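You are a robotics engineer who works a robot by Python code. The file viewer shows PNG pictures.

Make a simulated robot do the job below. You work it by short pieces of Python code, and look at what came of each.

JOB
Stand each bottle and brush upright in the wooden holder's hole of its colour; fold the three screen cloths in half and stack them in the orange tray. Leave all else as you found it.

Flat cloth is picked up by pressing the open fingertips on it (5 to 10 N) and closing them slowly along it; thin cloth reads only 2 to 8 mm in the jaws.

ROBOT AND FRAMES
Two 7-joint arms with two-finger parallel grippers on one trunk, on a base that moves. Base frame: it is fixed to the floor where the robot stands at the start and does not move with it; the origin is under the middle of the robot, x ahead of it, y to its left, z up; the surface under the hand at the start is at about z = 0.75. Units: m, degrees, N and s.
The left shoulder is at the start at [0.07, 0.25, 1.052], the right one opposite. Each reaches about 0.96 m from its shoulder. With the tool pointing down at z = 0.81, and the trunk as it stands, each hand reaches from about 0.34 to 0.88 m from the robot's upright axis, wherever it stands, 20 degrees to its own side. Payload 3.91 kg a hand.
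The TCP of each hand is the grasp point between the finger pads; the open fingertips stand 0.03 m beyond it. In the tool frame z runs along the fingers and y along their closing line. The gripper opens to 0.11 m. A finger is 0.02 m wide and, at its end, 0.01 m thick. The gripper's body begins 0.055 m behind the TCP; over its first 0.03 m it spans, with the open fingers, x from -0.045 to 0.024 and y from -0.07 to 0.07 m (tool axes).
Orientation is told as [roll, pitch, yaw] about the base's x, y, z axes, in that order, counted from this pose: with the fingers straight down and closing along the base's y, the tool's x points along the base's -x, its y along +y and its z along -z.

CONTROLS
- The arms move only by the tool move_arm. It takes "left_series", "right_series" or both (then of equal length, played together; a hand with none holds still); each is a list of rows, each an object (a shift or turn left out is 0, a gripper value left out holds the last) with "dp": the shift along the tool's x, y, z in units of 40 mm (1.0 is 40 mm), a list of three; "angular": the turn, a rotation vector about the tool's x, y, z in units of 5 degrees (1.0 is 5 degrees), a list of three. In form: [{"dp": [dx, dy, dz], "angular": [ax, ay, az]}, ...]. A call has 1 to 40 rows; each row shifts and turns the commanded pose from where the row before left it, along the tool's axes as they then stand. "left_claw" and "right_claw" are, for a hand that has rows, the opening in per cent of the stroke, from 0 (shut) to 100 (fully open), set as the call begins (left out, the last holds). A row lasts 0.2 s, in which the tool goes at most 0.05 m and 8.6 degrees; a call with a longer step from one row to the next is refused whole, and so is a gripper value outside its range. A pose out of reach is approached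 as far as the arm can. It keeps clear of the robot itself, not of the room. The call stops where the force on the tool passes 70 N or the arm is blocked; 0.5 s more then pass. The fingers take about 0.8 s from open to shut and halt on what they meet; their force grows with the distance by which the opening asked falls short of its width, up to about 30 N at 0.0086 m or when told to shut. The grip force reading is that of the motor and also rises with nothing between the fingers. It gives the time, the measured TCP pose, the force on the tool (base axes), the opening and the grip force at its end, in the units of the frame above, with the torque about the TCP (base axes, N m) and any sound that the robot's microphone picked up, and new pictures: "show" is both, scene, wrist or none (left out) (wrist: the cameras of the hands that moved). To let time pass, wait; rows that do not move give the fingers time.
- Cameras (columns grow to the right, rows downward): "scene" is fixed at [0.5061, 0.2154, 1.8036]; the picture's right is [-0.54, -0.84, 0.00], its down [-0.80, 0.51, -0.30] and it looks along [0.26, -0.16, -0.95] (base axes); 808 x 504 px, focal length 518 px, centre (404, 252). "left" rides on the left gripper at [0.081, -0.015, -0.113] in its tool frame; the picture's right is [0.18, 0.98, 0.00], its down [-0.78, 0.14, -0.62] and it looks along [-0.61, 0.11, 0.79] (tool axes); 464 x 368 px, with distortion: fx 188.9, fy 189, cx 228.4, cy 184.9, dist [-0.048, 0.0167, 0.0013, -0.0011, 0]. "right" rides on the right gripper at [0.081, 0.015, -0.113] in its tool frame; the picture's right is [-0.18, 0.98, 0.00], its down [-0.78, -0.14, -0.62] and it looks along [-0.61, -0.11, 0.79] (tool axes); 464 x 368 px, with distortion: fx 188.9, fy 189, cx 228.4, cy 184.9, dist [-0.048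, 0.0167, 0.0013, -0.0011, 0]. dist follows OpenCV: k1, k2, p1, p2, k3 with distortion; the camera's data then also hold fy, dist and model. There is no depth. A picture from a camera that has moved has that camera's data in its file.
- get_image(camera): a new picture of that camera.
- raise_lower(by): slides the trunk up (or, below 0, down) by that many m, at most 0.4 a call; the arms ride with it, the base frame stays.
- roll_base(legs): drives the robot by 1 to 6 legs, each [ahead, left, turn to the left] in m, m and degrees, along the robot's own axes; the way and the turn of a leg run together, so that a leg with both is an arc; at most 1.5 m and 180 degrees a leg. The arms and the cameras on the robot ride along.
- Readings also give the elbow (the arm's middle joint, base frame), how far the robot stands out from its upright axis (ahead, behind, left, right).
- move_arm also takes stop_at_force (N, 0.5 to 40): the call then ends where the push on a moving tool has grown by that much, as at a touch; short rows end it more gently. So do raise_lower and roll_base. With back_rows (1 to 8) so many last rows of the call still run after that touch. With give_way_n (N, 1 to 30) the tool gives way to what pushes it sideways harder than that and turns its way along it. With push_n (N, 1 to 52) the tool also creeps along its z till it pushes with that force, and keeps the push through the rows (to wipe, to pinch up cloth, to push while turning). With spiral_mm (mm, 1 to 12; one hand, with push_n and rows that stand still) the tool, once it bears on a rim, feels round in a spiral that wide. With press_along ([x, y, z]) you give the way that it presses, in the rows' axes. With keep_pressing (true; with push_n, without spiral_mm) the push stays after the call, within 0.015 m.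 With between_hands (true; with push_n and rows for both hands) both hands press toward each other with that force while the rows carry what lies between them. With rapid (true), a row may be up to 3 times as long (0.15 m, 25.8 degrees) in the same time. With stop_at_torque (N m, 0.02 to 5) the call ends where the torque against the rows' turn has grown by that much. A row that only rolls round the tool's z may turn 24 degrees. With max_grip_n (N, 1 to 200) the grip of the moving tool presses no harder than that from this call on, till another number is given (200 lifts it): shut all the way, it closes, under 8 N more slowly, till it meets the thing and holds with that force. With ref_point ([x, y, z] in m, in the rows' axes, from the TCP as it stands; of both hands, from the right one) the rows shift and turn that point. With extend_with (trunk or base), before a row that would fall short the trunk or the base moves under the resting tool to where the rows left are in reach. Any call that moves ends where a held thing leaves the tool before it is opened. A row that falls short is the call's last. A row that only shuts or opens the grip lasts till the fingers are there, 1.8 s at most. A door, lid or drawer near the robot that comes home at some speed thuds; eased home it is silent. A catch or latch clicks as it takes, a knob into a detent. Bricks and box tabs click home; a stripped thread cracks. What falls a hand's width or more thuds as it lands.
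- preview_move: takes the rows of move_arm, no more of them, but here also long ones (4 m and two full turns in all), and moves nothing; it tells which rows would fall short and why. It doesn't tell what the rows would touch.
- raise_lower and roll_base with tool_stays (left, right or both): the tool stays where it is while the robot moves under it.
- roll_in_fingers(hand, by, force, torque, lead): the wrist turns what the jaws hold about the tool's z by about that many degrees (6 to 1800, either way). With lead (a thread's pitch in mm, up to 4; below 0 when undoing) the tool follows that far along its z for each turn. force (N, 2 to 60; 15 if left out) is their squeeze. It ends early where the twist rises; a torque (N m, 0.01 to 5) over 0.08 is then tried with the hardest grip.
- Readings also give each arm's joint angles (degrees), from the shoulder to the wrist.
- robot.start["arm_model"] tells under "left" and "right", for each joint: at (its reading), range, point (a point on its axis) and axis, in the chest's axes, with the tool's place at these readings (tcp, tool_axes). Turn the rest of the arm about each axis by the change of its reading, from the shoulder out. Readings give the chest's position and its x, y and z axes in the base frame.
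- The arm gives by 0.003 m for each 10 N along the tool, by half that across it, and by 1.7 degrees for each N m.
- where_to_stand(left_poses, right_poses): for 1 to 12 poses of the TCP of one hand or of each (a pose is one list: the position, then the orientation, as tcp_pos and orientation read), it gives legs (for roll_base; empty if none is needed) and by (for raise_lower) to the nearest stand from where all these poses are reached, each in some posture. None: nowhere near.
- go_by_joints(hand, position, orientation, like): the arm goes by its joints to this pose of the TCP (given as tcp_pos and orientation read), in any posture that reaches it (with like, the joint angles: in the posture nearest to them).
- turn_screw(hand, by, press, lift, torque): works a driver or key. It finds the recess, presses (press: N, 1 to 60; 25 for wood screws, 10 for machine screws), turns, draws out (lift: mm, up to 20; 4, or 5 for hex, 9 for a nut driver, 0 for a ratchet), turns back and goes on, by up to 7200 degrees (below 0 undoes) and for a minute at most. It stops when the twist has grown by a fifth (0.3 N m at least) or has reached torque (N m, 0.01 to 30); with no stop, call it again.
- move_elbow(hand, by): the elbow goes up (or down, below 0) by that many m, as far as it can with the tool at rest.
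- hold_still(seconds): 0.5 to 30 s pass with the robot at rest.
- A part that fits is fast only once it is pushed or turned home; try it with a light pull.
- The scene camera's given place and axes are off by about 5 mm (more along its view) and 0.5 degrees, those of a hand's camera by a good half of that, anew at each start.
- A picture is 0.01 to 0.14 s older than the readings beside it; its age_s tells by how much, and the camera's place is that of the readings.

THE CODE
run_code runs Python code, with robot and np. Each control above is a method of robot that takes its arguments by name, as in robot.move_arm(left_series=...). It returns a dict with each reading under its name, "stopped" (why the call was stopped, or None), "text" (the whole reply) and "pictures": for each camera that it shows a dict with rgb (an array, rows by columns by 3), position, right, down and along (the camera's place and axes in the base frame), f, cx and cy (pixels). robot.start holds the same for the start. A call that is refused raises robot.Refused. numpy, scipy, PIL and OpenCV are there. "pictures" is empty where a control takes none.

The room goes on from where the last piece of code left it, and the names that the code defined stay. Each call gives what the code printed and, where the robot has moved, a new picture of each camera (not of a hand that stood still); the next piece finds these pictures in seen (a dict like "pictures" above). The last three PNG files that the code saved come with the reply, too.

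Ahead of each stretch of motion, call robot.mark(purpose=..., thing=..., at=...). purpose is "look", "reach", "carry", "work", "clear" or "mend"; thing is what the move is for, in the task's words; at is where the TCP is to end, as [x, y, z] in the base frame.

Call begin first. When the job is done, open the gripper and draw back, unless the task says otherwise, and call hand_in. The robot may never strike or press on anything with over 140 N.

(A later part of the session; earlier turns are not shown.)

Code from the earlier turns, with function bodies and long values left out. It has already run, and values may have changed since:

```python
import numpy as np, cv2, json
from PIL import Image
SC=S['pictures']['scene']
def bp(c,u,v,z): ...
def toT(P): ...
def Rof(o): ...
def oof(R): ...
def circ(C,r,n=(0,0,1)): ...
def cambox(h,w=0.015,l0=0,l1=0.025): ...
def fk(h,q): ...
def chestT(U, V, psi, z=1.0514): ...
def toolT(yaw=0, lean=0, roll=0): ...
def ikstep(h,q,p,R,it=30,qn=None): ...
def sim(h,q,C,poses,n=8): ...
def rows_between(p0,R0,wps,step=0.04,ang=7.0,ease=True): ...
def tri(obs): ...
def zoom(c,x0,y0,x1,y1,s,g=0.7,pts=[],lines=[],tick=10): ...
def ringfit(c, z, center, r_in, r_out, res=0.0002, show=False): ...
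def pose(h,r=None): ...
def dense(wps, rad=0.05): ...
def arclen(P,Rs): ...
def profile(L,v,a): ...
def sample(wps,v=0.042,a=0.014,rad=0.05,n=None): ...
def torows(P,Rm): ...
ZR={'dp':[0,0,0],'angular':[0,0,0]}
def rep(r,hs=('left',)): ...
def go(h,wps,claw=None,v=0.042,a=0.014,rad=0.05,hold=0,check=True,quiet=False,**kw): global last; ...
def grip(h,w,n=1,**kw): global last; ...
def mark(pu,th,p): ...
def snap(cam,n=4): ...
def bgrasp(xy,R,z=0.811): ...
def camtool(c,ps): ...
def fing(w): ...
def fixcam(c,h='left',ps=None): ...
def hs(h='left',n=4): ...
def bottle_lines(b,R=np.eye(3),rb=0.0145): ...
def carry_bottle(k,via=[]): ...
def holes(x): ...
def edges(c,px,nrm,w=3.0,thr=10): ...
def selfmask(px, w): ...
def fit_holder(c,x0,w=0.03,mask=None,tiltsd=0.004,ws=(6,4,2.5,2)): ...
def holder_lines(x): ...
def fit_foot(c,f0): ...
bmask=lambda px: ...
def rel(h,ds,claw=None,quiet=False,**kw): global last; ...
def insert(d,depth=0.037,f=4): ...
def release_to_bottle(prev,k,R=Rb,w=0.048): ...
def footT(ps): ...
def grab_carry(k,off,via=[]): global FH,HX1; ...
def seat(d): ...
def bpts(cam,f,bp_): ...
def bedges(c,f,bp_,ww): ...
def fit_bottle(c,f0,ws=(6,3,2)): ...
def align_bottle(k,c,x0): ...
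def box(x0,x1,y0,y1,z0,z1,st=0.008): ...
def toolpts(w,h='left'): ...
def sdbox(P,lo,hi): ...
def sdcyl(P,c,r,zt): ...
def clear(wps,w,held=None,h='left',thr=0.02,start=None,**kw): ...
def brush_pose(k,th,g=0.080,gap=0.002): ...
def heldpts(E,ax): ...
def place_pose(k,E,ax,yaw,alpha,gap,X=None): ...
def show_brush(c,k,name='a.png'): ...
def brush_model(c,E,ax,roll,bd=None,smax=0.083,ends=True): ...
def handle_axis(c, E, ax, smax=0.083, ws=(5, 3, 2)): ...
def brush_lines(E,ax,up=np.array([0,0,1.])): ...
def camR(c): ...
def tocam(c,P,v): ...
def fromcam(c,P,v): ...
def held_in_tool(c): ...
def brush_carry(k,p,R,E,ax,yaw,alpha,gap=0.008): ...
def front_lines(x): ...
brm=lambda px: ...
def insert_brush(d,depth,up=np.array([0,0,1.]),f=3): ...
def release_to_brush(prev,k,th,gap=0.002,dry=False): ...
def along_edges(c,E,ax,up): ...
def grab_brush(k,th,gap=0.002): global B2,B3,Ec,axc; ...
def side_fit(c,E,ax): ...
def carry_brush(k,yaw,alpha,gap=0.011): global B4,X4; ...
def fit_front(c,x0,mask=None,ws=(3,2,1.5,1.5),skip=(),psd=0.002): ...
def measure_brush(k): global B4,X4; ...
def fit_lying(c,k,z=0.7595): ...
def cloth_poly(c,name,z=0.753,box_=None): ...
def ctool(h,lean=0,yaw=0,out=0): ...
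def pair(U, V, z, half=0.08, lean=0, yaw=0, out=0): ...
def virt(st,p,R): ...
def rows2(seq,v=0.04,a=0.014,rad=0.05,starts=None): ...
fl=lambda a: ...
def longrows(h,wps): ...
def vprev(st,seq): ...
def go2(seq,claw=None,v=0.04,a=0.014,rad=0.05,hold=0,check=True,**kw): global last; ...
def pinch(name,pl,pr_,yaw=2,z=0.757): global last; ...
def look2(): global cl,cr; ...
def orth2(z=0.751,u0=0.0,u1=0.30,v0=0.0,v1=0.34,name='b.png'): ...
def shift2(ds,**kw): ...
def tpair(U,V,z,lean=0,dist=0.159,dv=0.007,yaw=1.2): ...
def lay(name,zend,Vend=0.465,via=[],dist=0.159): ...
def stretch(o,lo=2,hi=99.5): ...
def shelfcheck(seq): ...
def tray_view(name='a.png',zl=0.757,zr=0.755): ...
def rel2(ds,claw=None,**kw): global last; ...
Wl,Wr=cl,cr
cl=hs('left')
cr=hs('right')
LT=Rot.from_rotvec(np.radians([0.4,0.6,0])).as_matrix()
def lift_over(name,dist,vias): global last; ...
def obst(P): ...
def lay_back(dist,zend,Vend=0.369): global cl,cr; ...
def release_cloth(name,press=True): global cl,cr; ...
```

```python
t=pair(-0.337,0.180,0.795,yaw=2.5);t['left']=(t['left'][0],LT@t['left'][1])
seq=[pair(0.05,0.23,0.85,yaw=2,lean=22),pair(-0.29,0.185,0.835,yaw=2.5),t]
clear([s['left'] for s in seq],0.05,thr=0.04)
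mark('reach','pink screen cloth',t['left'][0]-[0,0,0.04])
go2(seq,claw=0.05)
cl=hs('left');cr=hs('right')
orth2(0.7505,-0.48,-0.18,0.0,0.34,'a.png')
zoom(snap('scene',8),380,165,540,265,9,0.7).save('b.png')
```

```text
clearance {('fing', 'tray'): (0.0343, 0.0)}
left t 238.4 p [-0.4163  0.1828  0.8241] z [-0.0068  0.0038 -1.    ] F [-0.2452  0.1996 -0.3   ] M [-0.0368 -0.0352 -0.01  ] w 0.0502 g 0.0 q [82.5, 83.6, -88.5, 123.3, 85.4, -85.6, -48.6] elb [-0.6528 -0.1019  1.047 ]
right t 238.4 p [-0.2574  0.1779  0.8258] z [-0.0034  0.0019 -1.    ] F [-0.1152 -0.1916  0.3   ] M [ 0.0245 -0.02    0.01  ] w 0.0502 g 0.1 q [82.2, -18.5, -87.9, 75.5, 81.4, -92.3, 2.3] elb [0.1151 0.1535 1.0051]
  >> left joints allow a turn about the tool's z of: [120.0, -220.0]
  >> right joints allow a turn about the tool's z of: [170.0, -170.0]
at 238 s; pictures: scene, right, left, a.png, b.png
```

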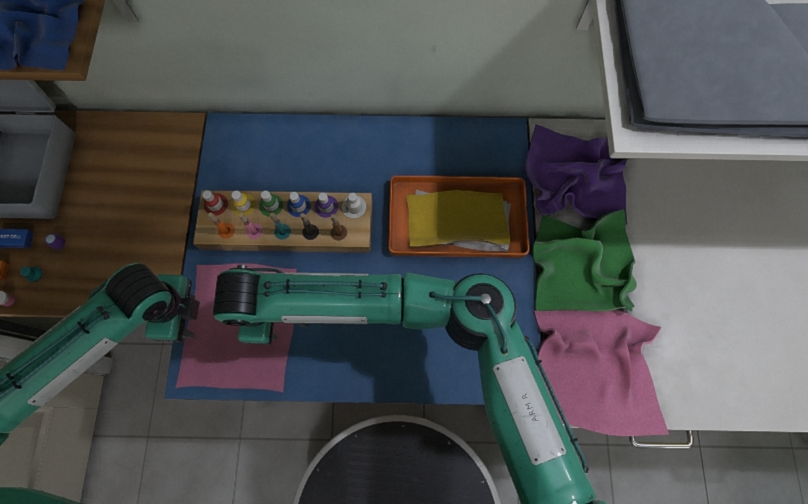

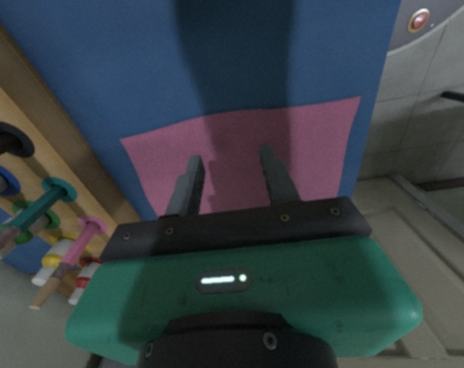

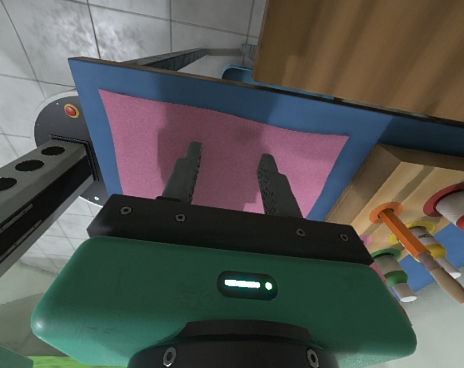

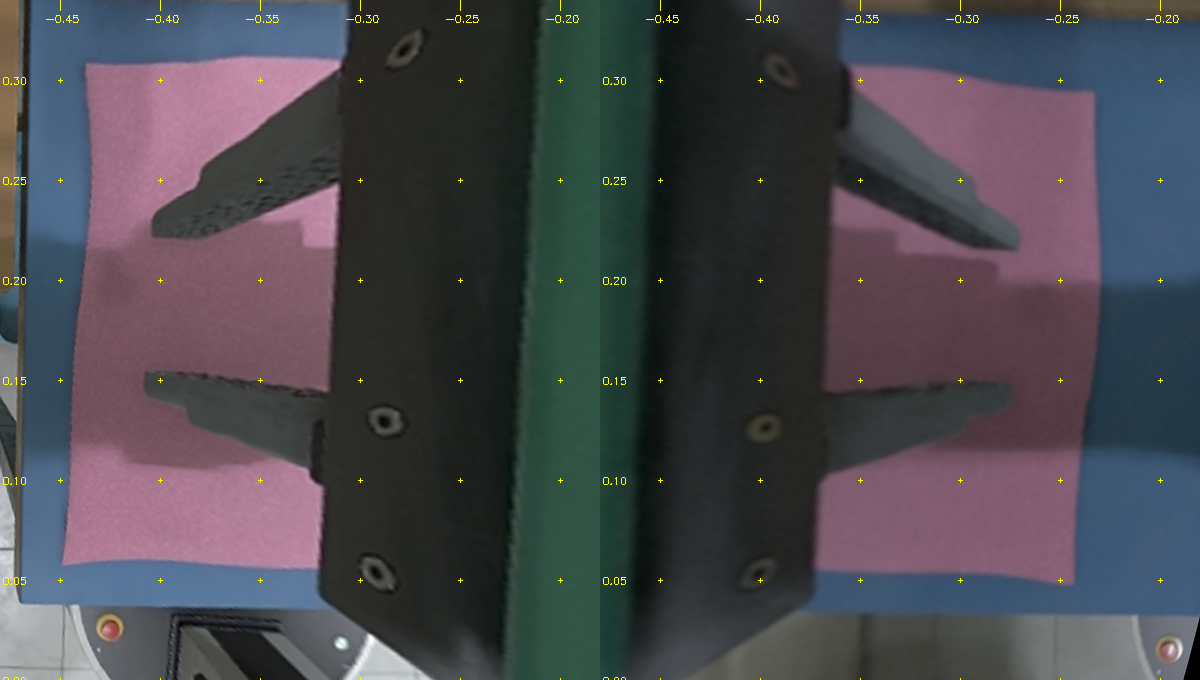

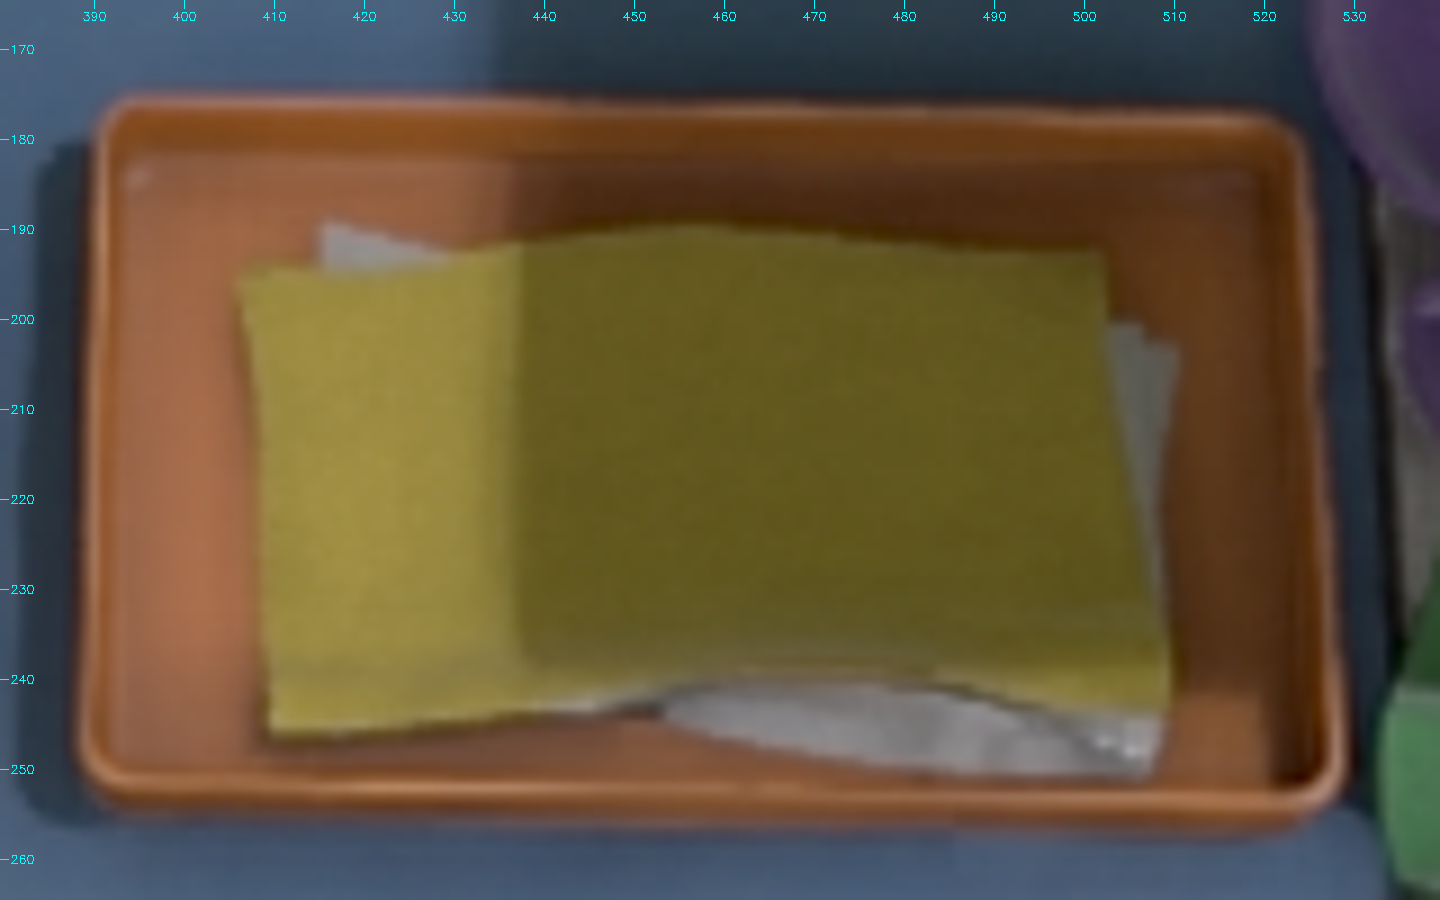

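```python
import inspect
for h in ['left','right']:
    print(h, pose(h))
print(LT)
```

```text
left (array([-0.4163,  0.1828,  0.8241]), array([[-0.9991,  0.0416, -0.0068],
       [ 0.0416,  0.9991,  0.0038],
       [ 0.007 ,  0.0035, -1.    ]]))
right (array([-0.2574,  0.1779,  0.8258]), array([[ 0.9991, -0.0433, -0.0034],
       [-0.0433, -0.9991,  0.0019],
       [-0.0035, -0.0017, -1.    ]]))
[[ 0.9999  0.      0.0105]
 [ 0.      1.     -0.007 ]
 [-0.0105  0.007   0.9999]]
at 238 s; pictures: none, as the robot has not moved
```

```python
look2(); orth2(0.7505,-0.48,-0.18,0.0,0.34,'b.png')
Image.fromarray(snap('scene',2)['rgb']).resize((1616,1008)).save('c.png')
```

```text
at 238 s; pictures: a.png, b.png, c.png
```

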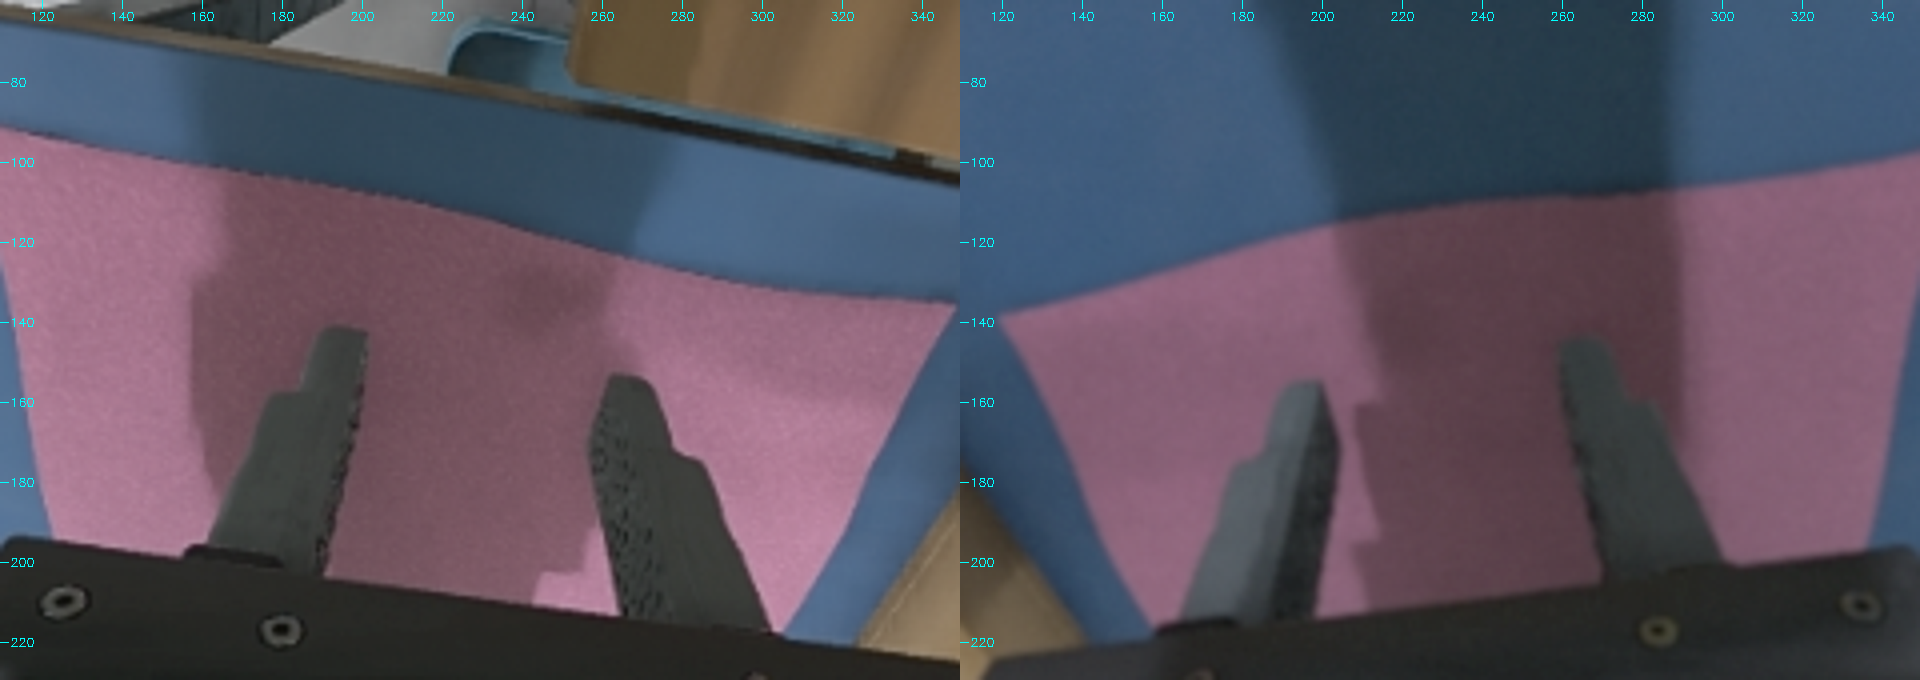

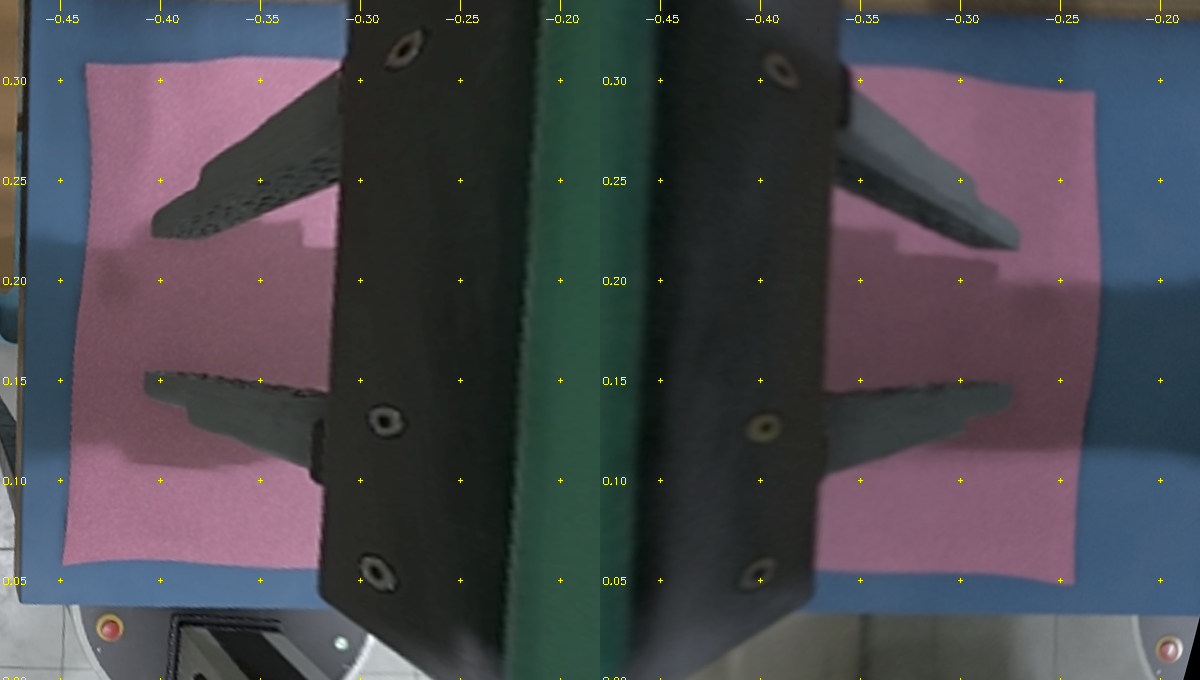

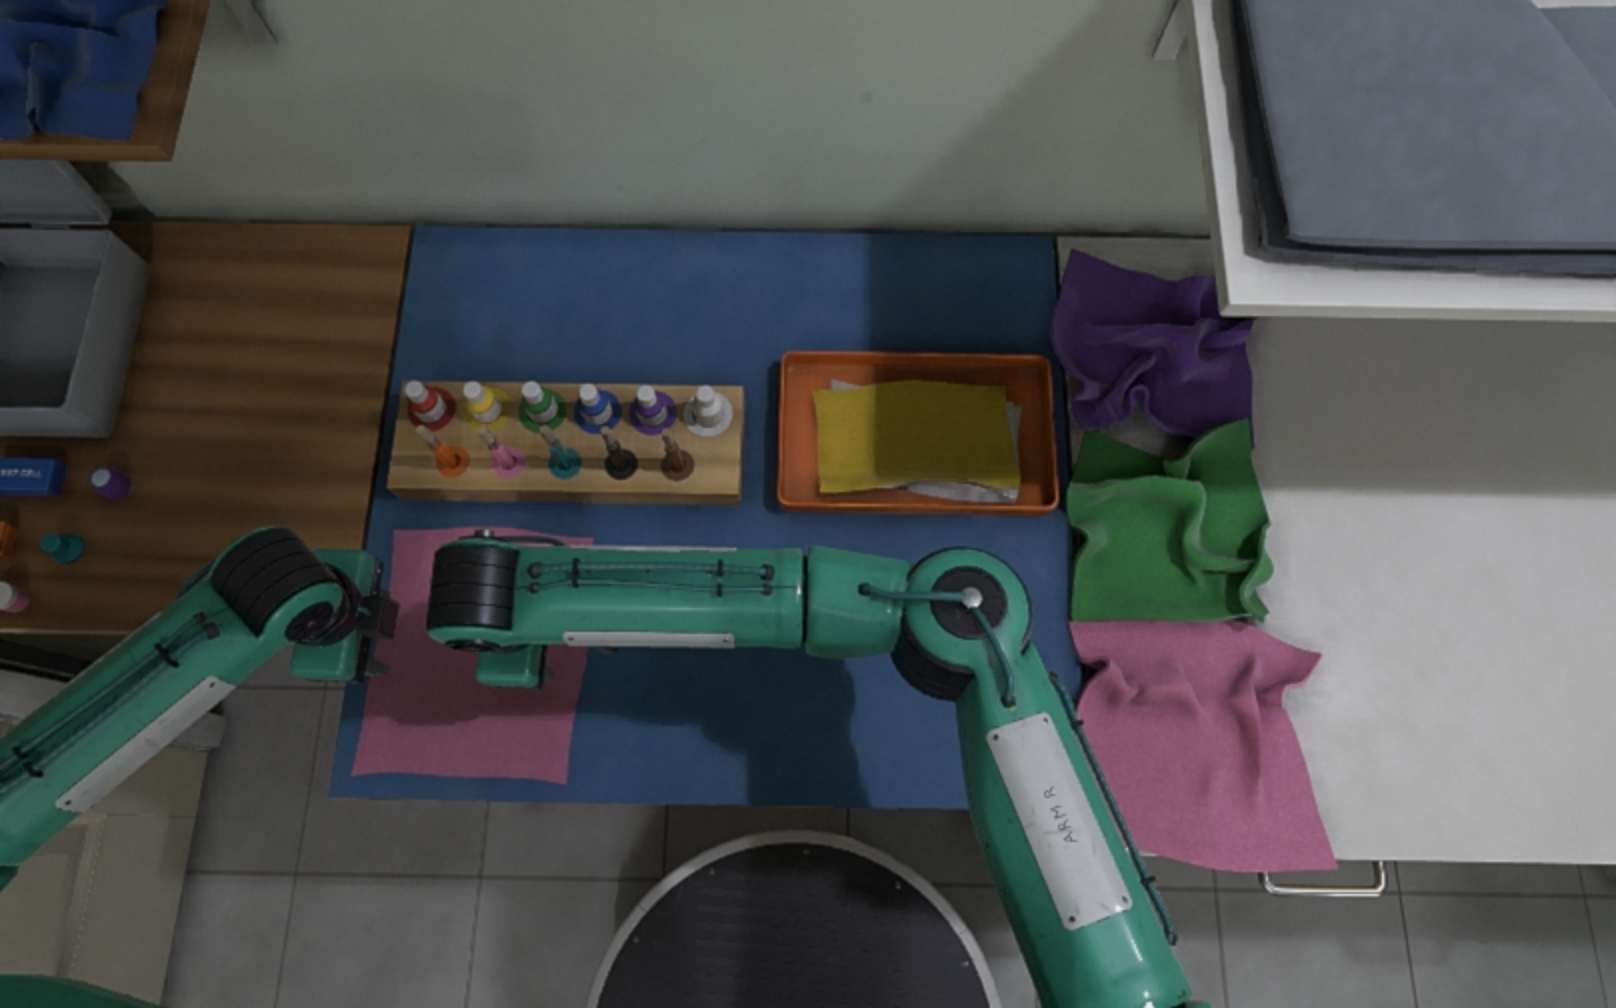

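```python
z=0.756
t={'left':(np.r_[-0.415,0.1847,z+0.03],LT@ctool('left',yaw=2.5)),'right':(np.r_[-0.257,0.174,z+0.029],ctool('right',yaw=2.5))}
mark('reach','pink screen cloth',t['left'][0])
go2([t],v=0.02,a=0.008)
mark('work','pink screen cloth',t['left'][0]-[0,0,0.005])
last=robot.move_arm(left_series=[ZR]*6,right_series=[ZR]*6,push_n=9);rep(last,('left','right'))
last=robot.move_arm(left_series=[ZR]*10,right_series=[ZR]*10,left_claw=0,right_claw=0,push_n=9,max_grip_n=7.8);rep(last,('left','right'))
look2(); orth2(0.7505,-0.48,-0.18,0.0,0.34,'b.png')
```

```text
left t 239.7 p [-0.4153  0.1845  0.7864] z [-0.0153  0.0094 -0.9998] F [-0.268   0.4221  0.    ] M [-0.0645 -0.0291  0.    ] w 0.0502 g 0.1 q [78.6, 82.5, -90.5, 122.4, 81.1, -81.0, -47.8] elb [-0.6512 -0.095   1.04  ]
right t 239.7 p [-0.2564  0.173   0.7852] z [ 0.  0. -1.] F [-0.1996 -0.2452  0.4   ] M [ 0.0352 -0.0368  0.01  ] w 0.0502 g 0.0 q [78.8, -18.3, -90.8, 75.3, 78.8, -89.8, 2.4] elb [0.1163 0.1496 0.9821]
  >> left joints allow a turn about the tool's z of: [120.0, -220.0]
  >> right joints allow a turn about the tool's z of: [170.0, -170.0]
left t 241.0 p [-0.4147  0.1855  0.7839] z [-0.0136  0.0093 -0.9999] F [-0.0308 -0.138   8.    ] M [-0.1734 -0.0627  0.    ] w 0.0502 g 0.1 q [78.2, 82.2, -90.5, 122.0, 81.0, -80.7, -48.0] elb [-0.6509 -0.0935  1.0392]
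right t 241.0 p [-0.257   0.173   0.7831] z [-0.0036 -0.0033 -1.    ] F [-0.6353  1.3735  8.3   ] M [-0.0744  0.0238  0.02  ] w 0.0502 g 0.0 q [78.4, -18.5, -90.8, 74.9, 78.7, -89.6, 2.1] elb [0.1154 0.1491 0.9799]
  >> left_mean force: [1.26, 0.93, 7.55]
  >> right_mean force: [1.22, -0.47, 7.36]
  >> left joints allow a turn about the tool's z of: [120.0, -220.0]
  >> right joints allow a turn about the tool's z of: [170.0, -170.0]
left t 247.6 p [-0.4147  0.185   0.7839] z [-0.0065  0.0108 -0.9999] F [ 0.5669 -0.7061  9.7   ] M [-0.0675 -0.0429  0.    ] w 0.003 g 9.2 q [77.7, 82.4, -90.1, 122.0, 81.2, -80.3, -48.4] elb [-0.6512 -0.0951  1.039 ]
right t 247.6 p [-0.2575  0.1729  0.7831] z [-0.002  -0.0069 -1.    ] F [-2.01   -0.5657  9.2   ] M [-0.0038  0.0805  0.    ] w 0.0034 g 8.2 q [78.3, -18.6, -90.7, 74.6, 78.7, -89.8, 1.9] elb [0.1147 0.1484 0.9792]
  >> left_mean force: [-1.0, 0.06, 9.14]
  >> right_mean force: [0.44, 1.95, 9.1]
  >> left joints allow a turn about the tool's z of: [120.0, -220.0]
  >> right joints allow a turn about the tool's z of: [170.0, -170.0]
at 248 s; pictures: scene, right, left, a.png, b.png
```

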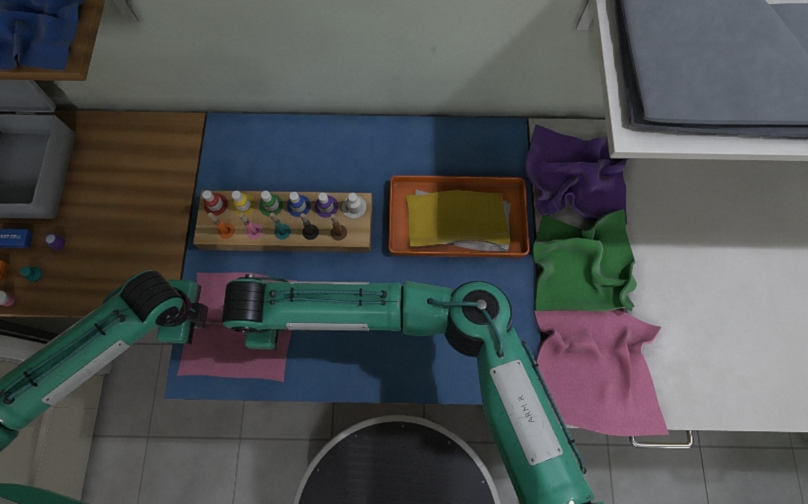

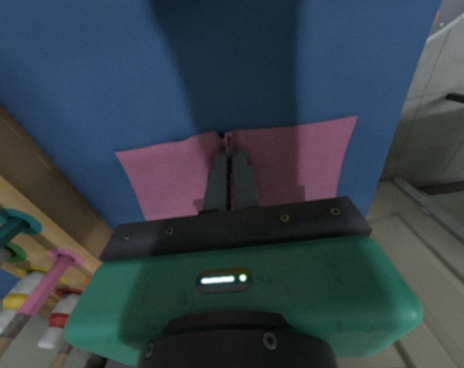

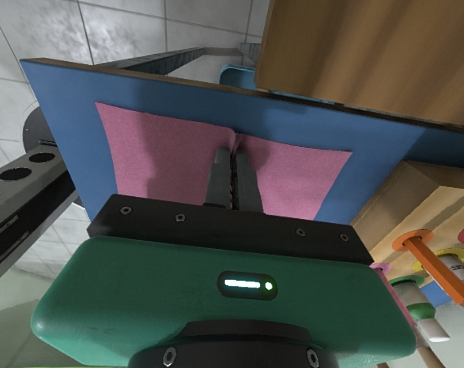

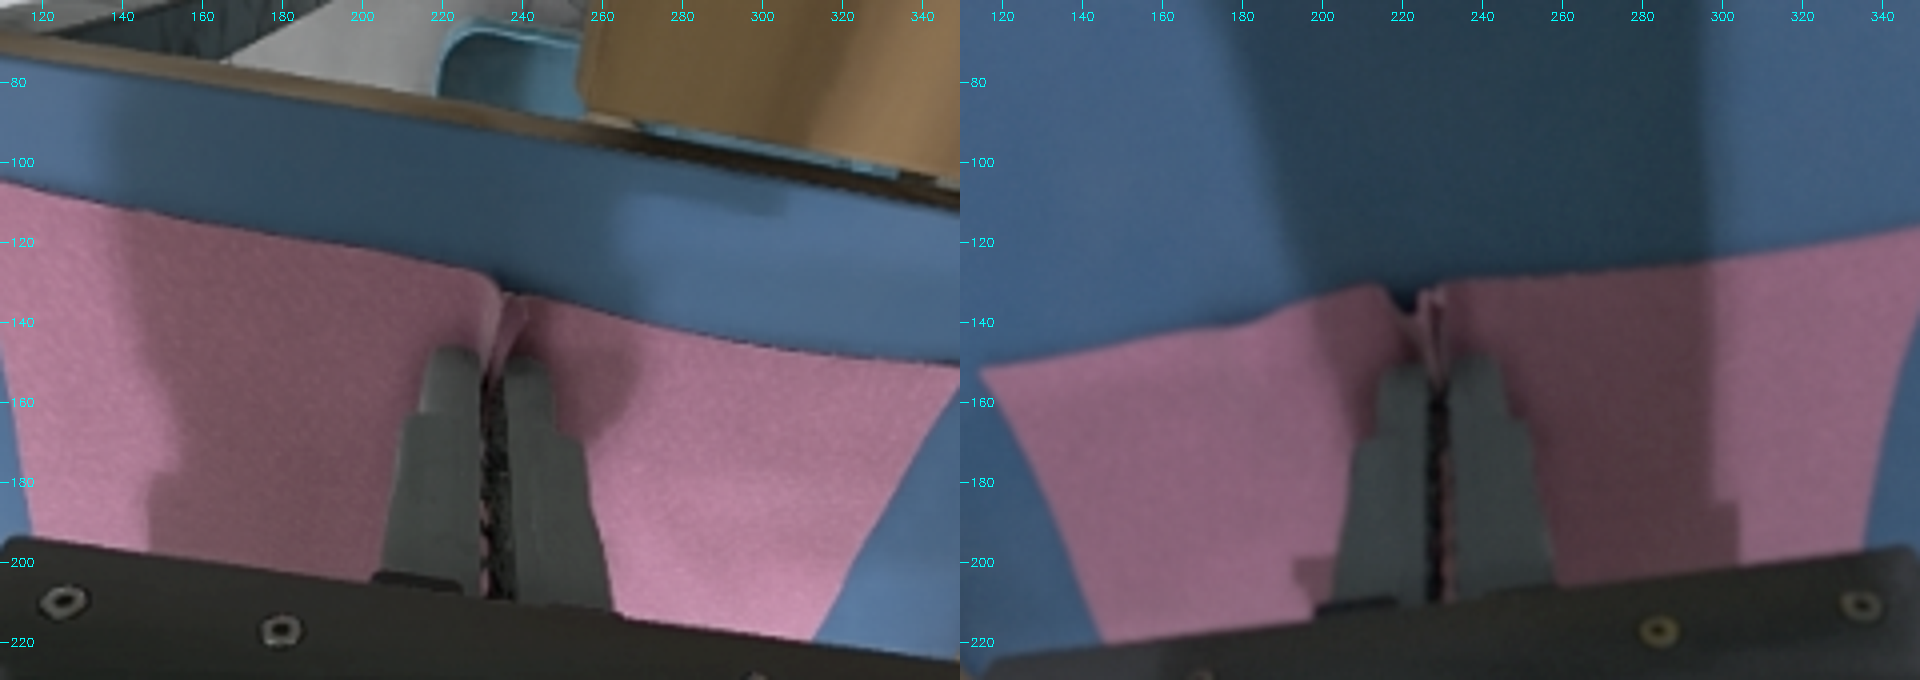

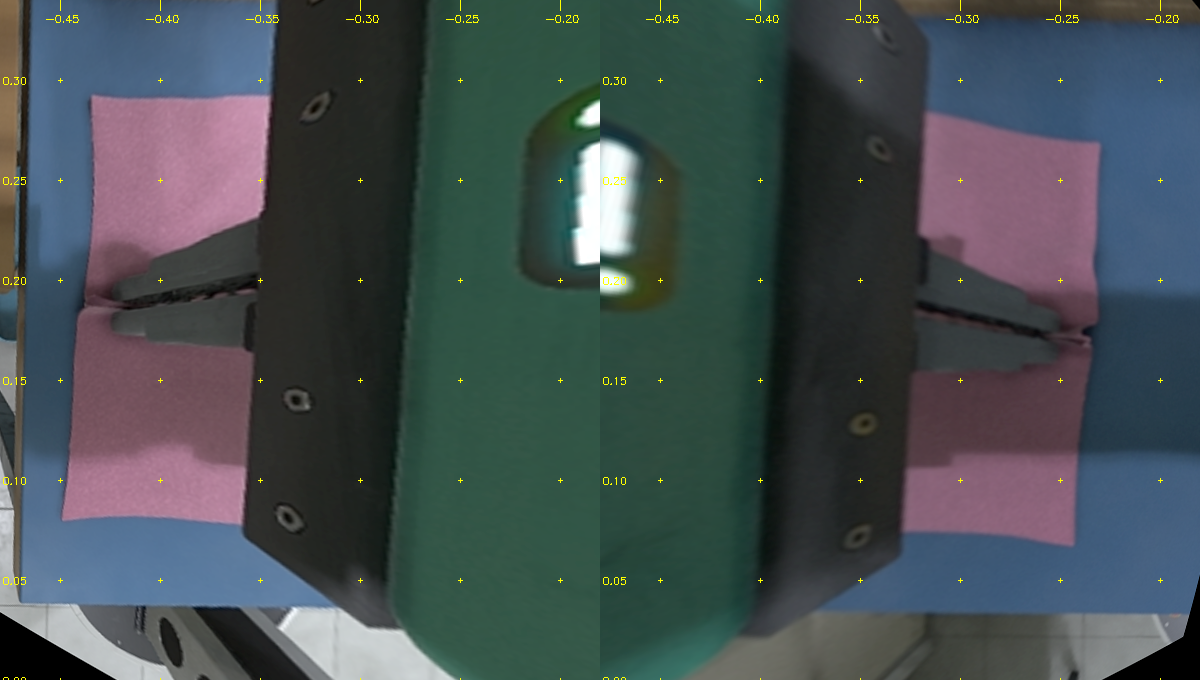

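```python
dist=0.157
lift_over('pink',dist,[tpair(0.07,0.215,0.905,12,dist)])
```

```text
left t 248.4 p [-0.4147  0.1849  0.7839] z [-0.0135  0.0111 -0.9998] F [ 0.0228 -0.2224  6.9   ] M [-0.0484 -0.0544 -0.01  ] w 0.0027 g 30.3 q [77.7, 82.3, -90.1, 122.1, 80.8, -80.6, -48.2] elb [-0.6504 -0.0943  1.0391]
right t 248.4 p [-0.2577  0.1729  0.7831] z [ 0.0017 -0.0018 -1.    ] F [ 0.9502 -0.9366  9.2   ] M [-0.0507 -0.0322  0.01  ] w 0.0027 g 30.3 q [78.4, -18.7, -90.8, 74.6, 78.6, -89.9, 2.1] elb [0.1139 0.1479 0.9791]
  >> left_mean force: [-0.62, -0.26, 8.0]
  >> right_mean force: [-0.09, 1.91, 9.18]
  >> left joints allow a turn about the tool's z of: [120.0, -220.0]
  >> right joints allow a turn about the tool's z of: [170.0, -170.0]
left t 250.9 p [-0.4137  0.1855  0.9156] z [-0.0135  0.0111 -0.9998] F [-0.2144  0.3377  0.2   ] M [-0.0453 -0.0406 -0.02  ] w 0.0027 g 30.1 q [87.4, 82.7, -78.5, 123.1, 93.4, -97.8, -48.2] elb [-0.6521 -0.0954  1.057 ]
right t 250.9 p [-0.2581  0.1732  0.9147] z [ 0.0035 -0.0002 -1.    ] F [-0.1688 -0.1072  0.3   ] M [ 0.0076 -0.0307  0.    ] w 0.0027 g 30.0 q [91.0, -19.1, -83.2, 75.6, 89.2, -96.6, 3.3] elb [0.1117 0.1549 1.066 ]
  >> left joints allow a turn about the tool's z of: [120.0, -220.0]
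  >> right joints allow a turn about the tool's z of: [170.0, -170.0]
shelf clearance (np.float64(0.048), array([0.1891, 0.4755, 0.9301]), array([0.4633, 0.1016, 1.0432]))
left t 257.9 p [0.0311 0.5115 0.9274] z [ 0.017   0.7057 -0.7083] F [-0.4745  1.1202 -0.2   ] M [-0.1818 -0.0681 -0.08  ] w 0.0027 g 30.1 q [92.7, 12.6, -92.6, 75.3, 50.5, -71.6, -16.8] elb [-0.3044  0.2058  1.0731]
right t 257.9 p [0.19   0.5018 0.9266] z [ 0.0182  0.7044 -0.7096] F [-0.008  -0.3605  0.2   ] M [-0.0391 -0.013   0.02  ] w 0.0027 g 29.3 q [87.4, 32.2, -84.6, 86.1, 50.5, -66.8, -32.0] elb [0.456  0.1094 1.041 ]
  >> left joints allow a turn about the tool's z of: [160.0, -240.0]
  >> right joints allow a turn about the tool's z of: [270.0, -150.0]
at 259 s; pictures: scene, right, left, a.png
```

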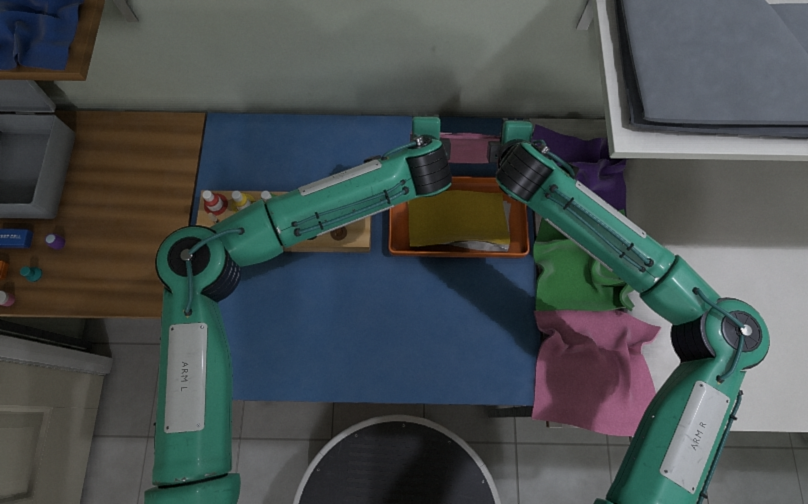

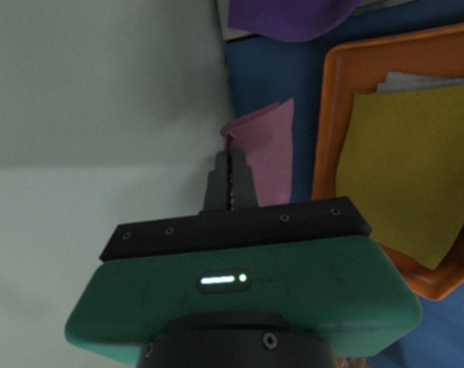

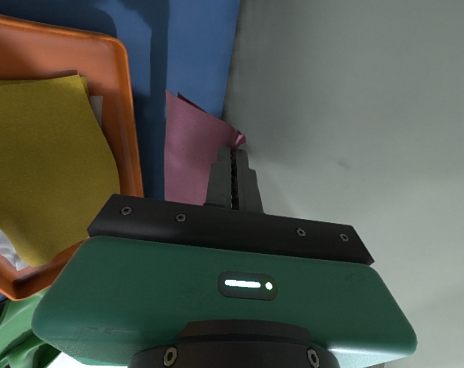

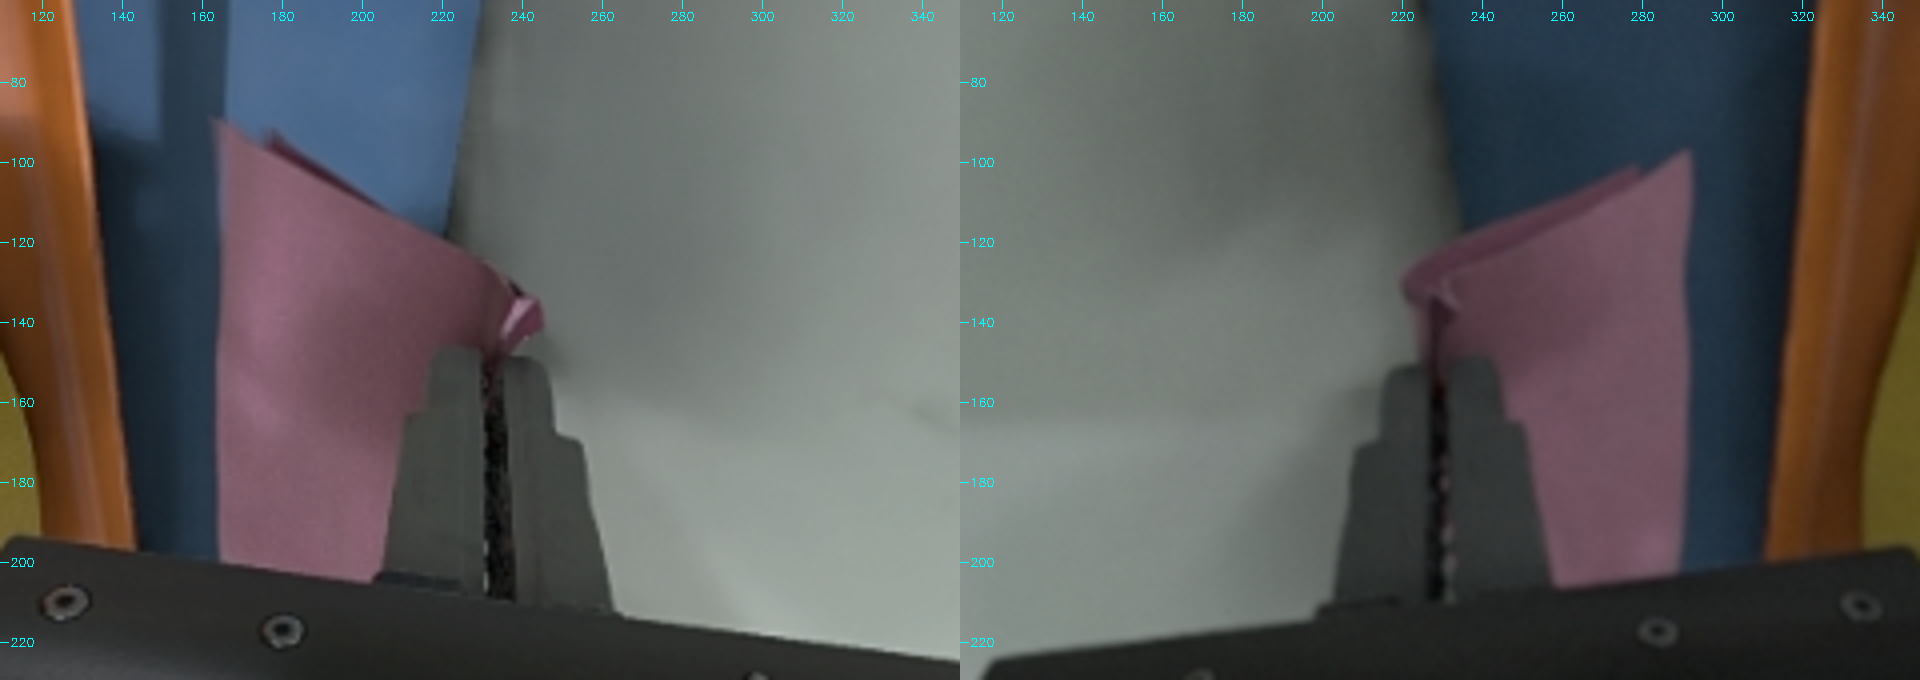

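```python
lay_back(dist,0.788)
```

```text
left t 262.3 p [0.0314 0.351  0.8102] z [ 0.0106  0.6958 -0.7181] F [-0.4437  1.2582 -0.2   ] M [-0.1788 -0.0543 -0.07  ] w 0.0027 g 29.9 q [84.3, 17.2, -99.5, 102.9, 37.4, -83.0, 6.4] elb [-0.336   0.1998  1.013 ]
right t 262.3 p [0.1894 0.3453 0.8086] z [ 0.0106  0.6921 -0.7218] F [ 0.276  -0.0616  0.2   ] M [-0.0521  0.0261  0.05  ] w 0.0027 g 30.4 q [75.4, 44.0, -89.1, 114.5, 33.8, -71.8, -13.3] elb [0.5185 0.0484 0.979 ]
  >> left joints allow a turn about the tool's z of: [210.0, -230.0]
  >> right joints allow a turn about the tool's z of: [260.0, -200.0]
at 262 s; pictures: scene, right, left, b.png, a.png, c.png
```

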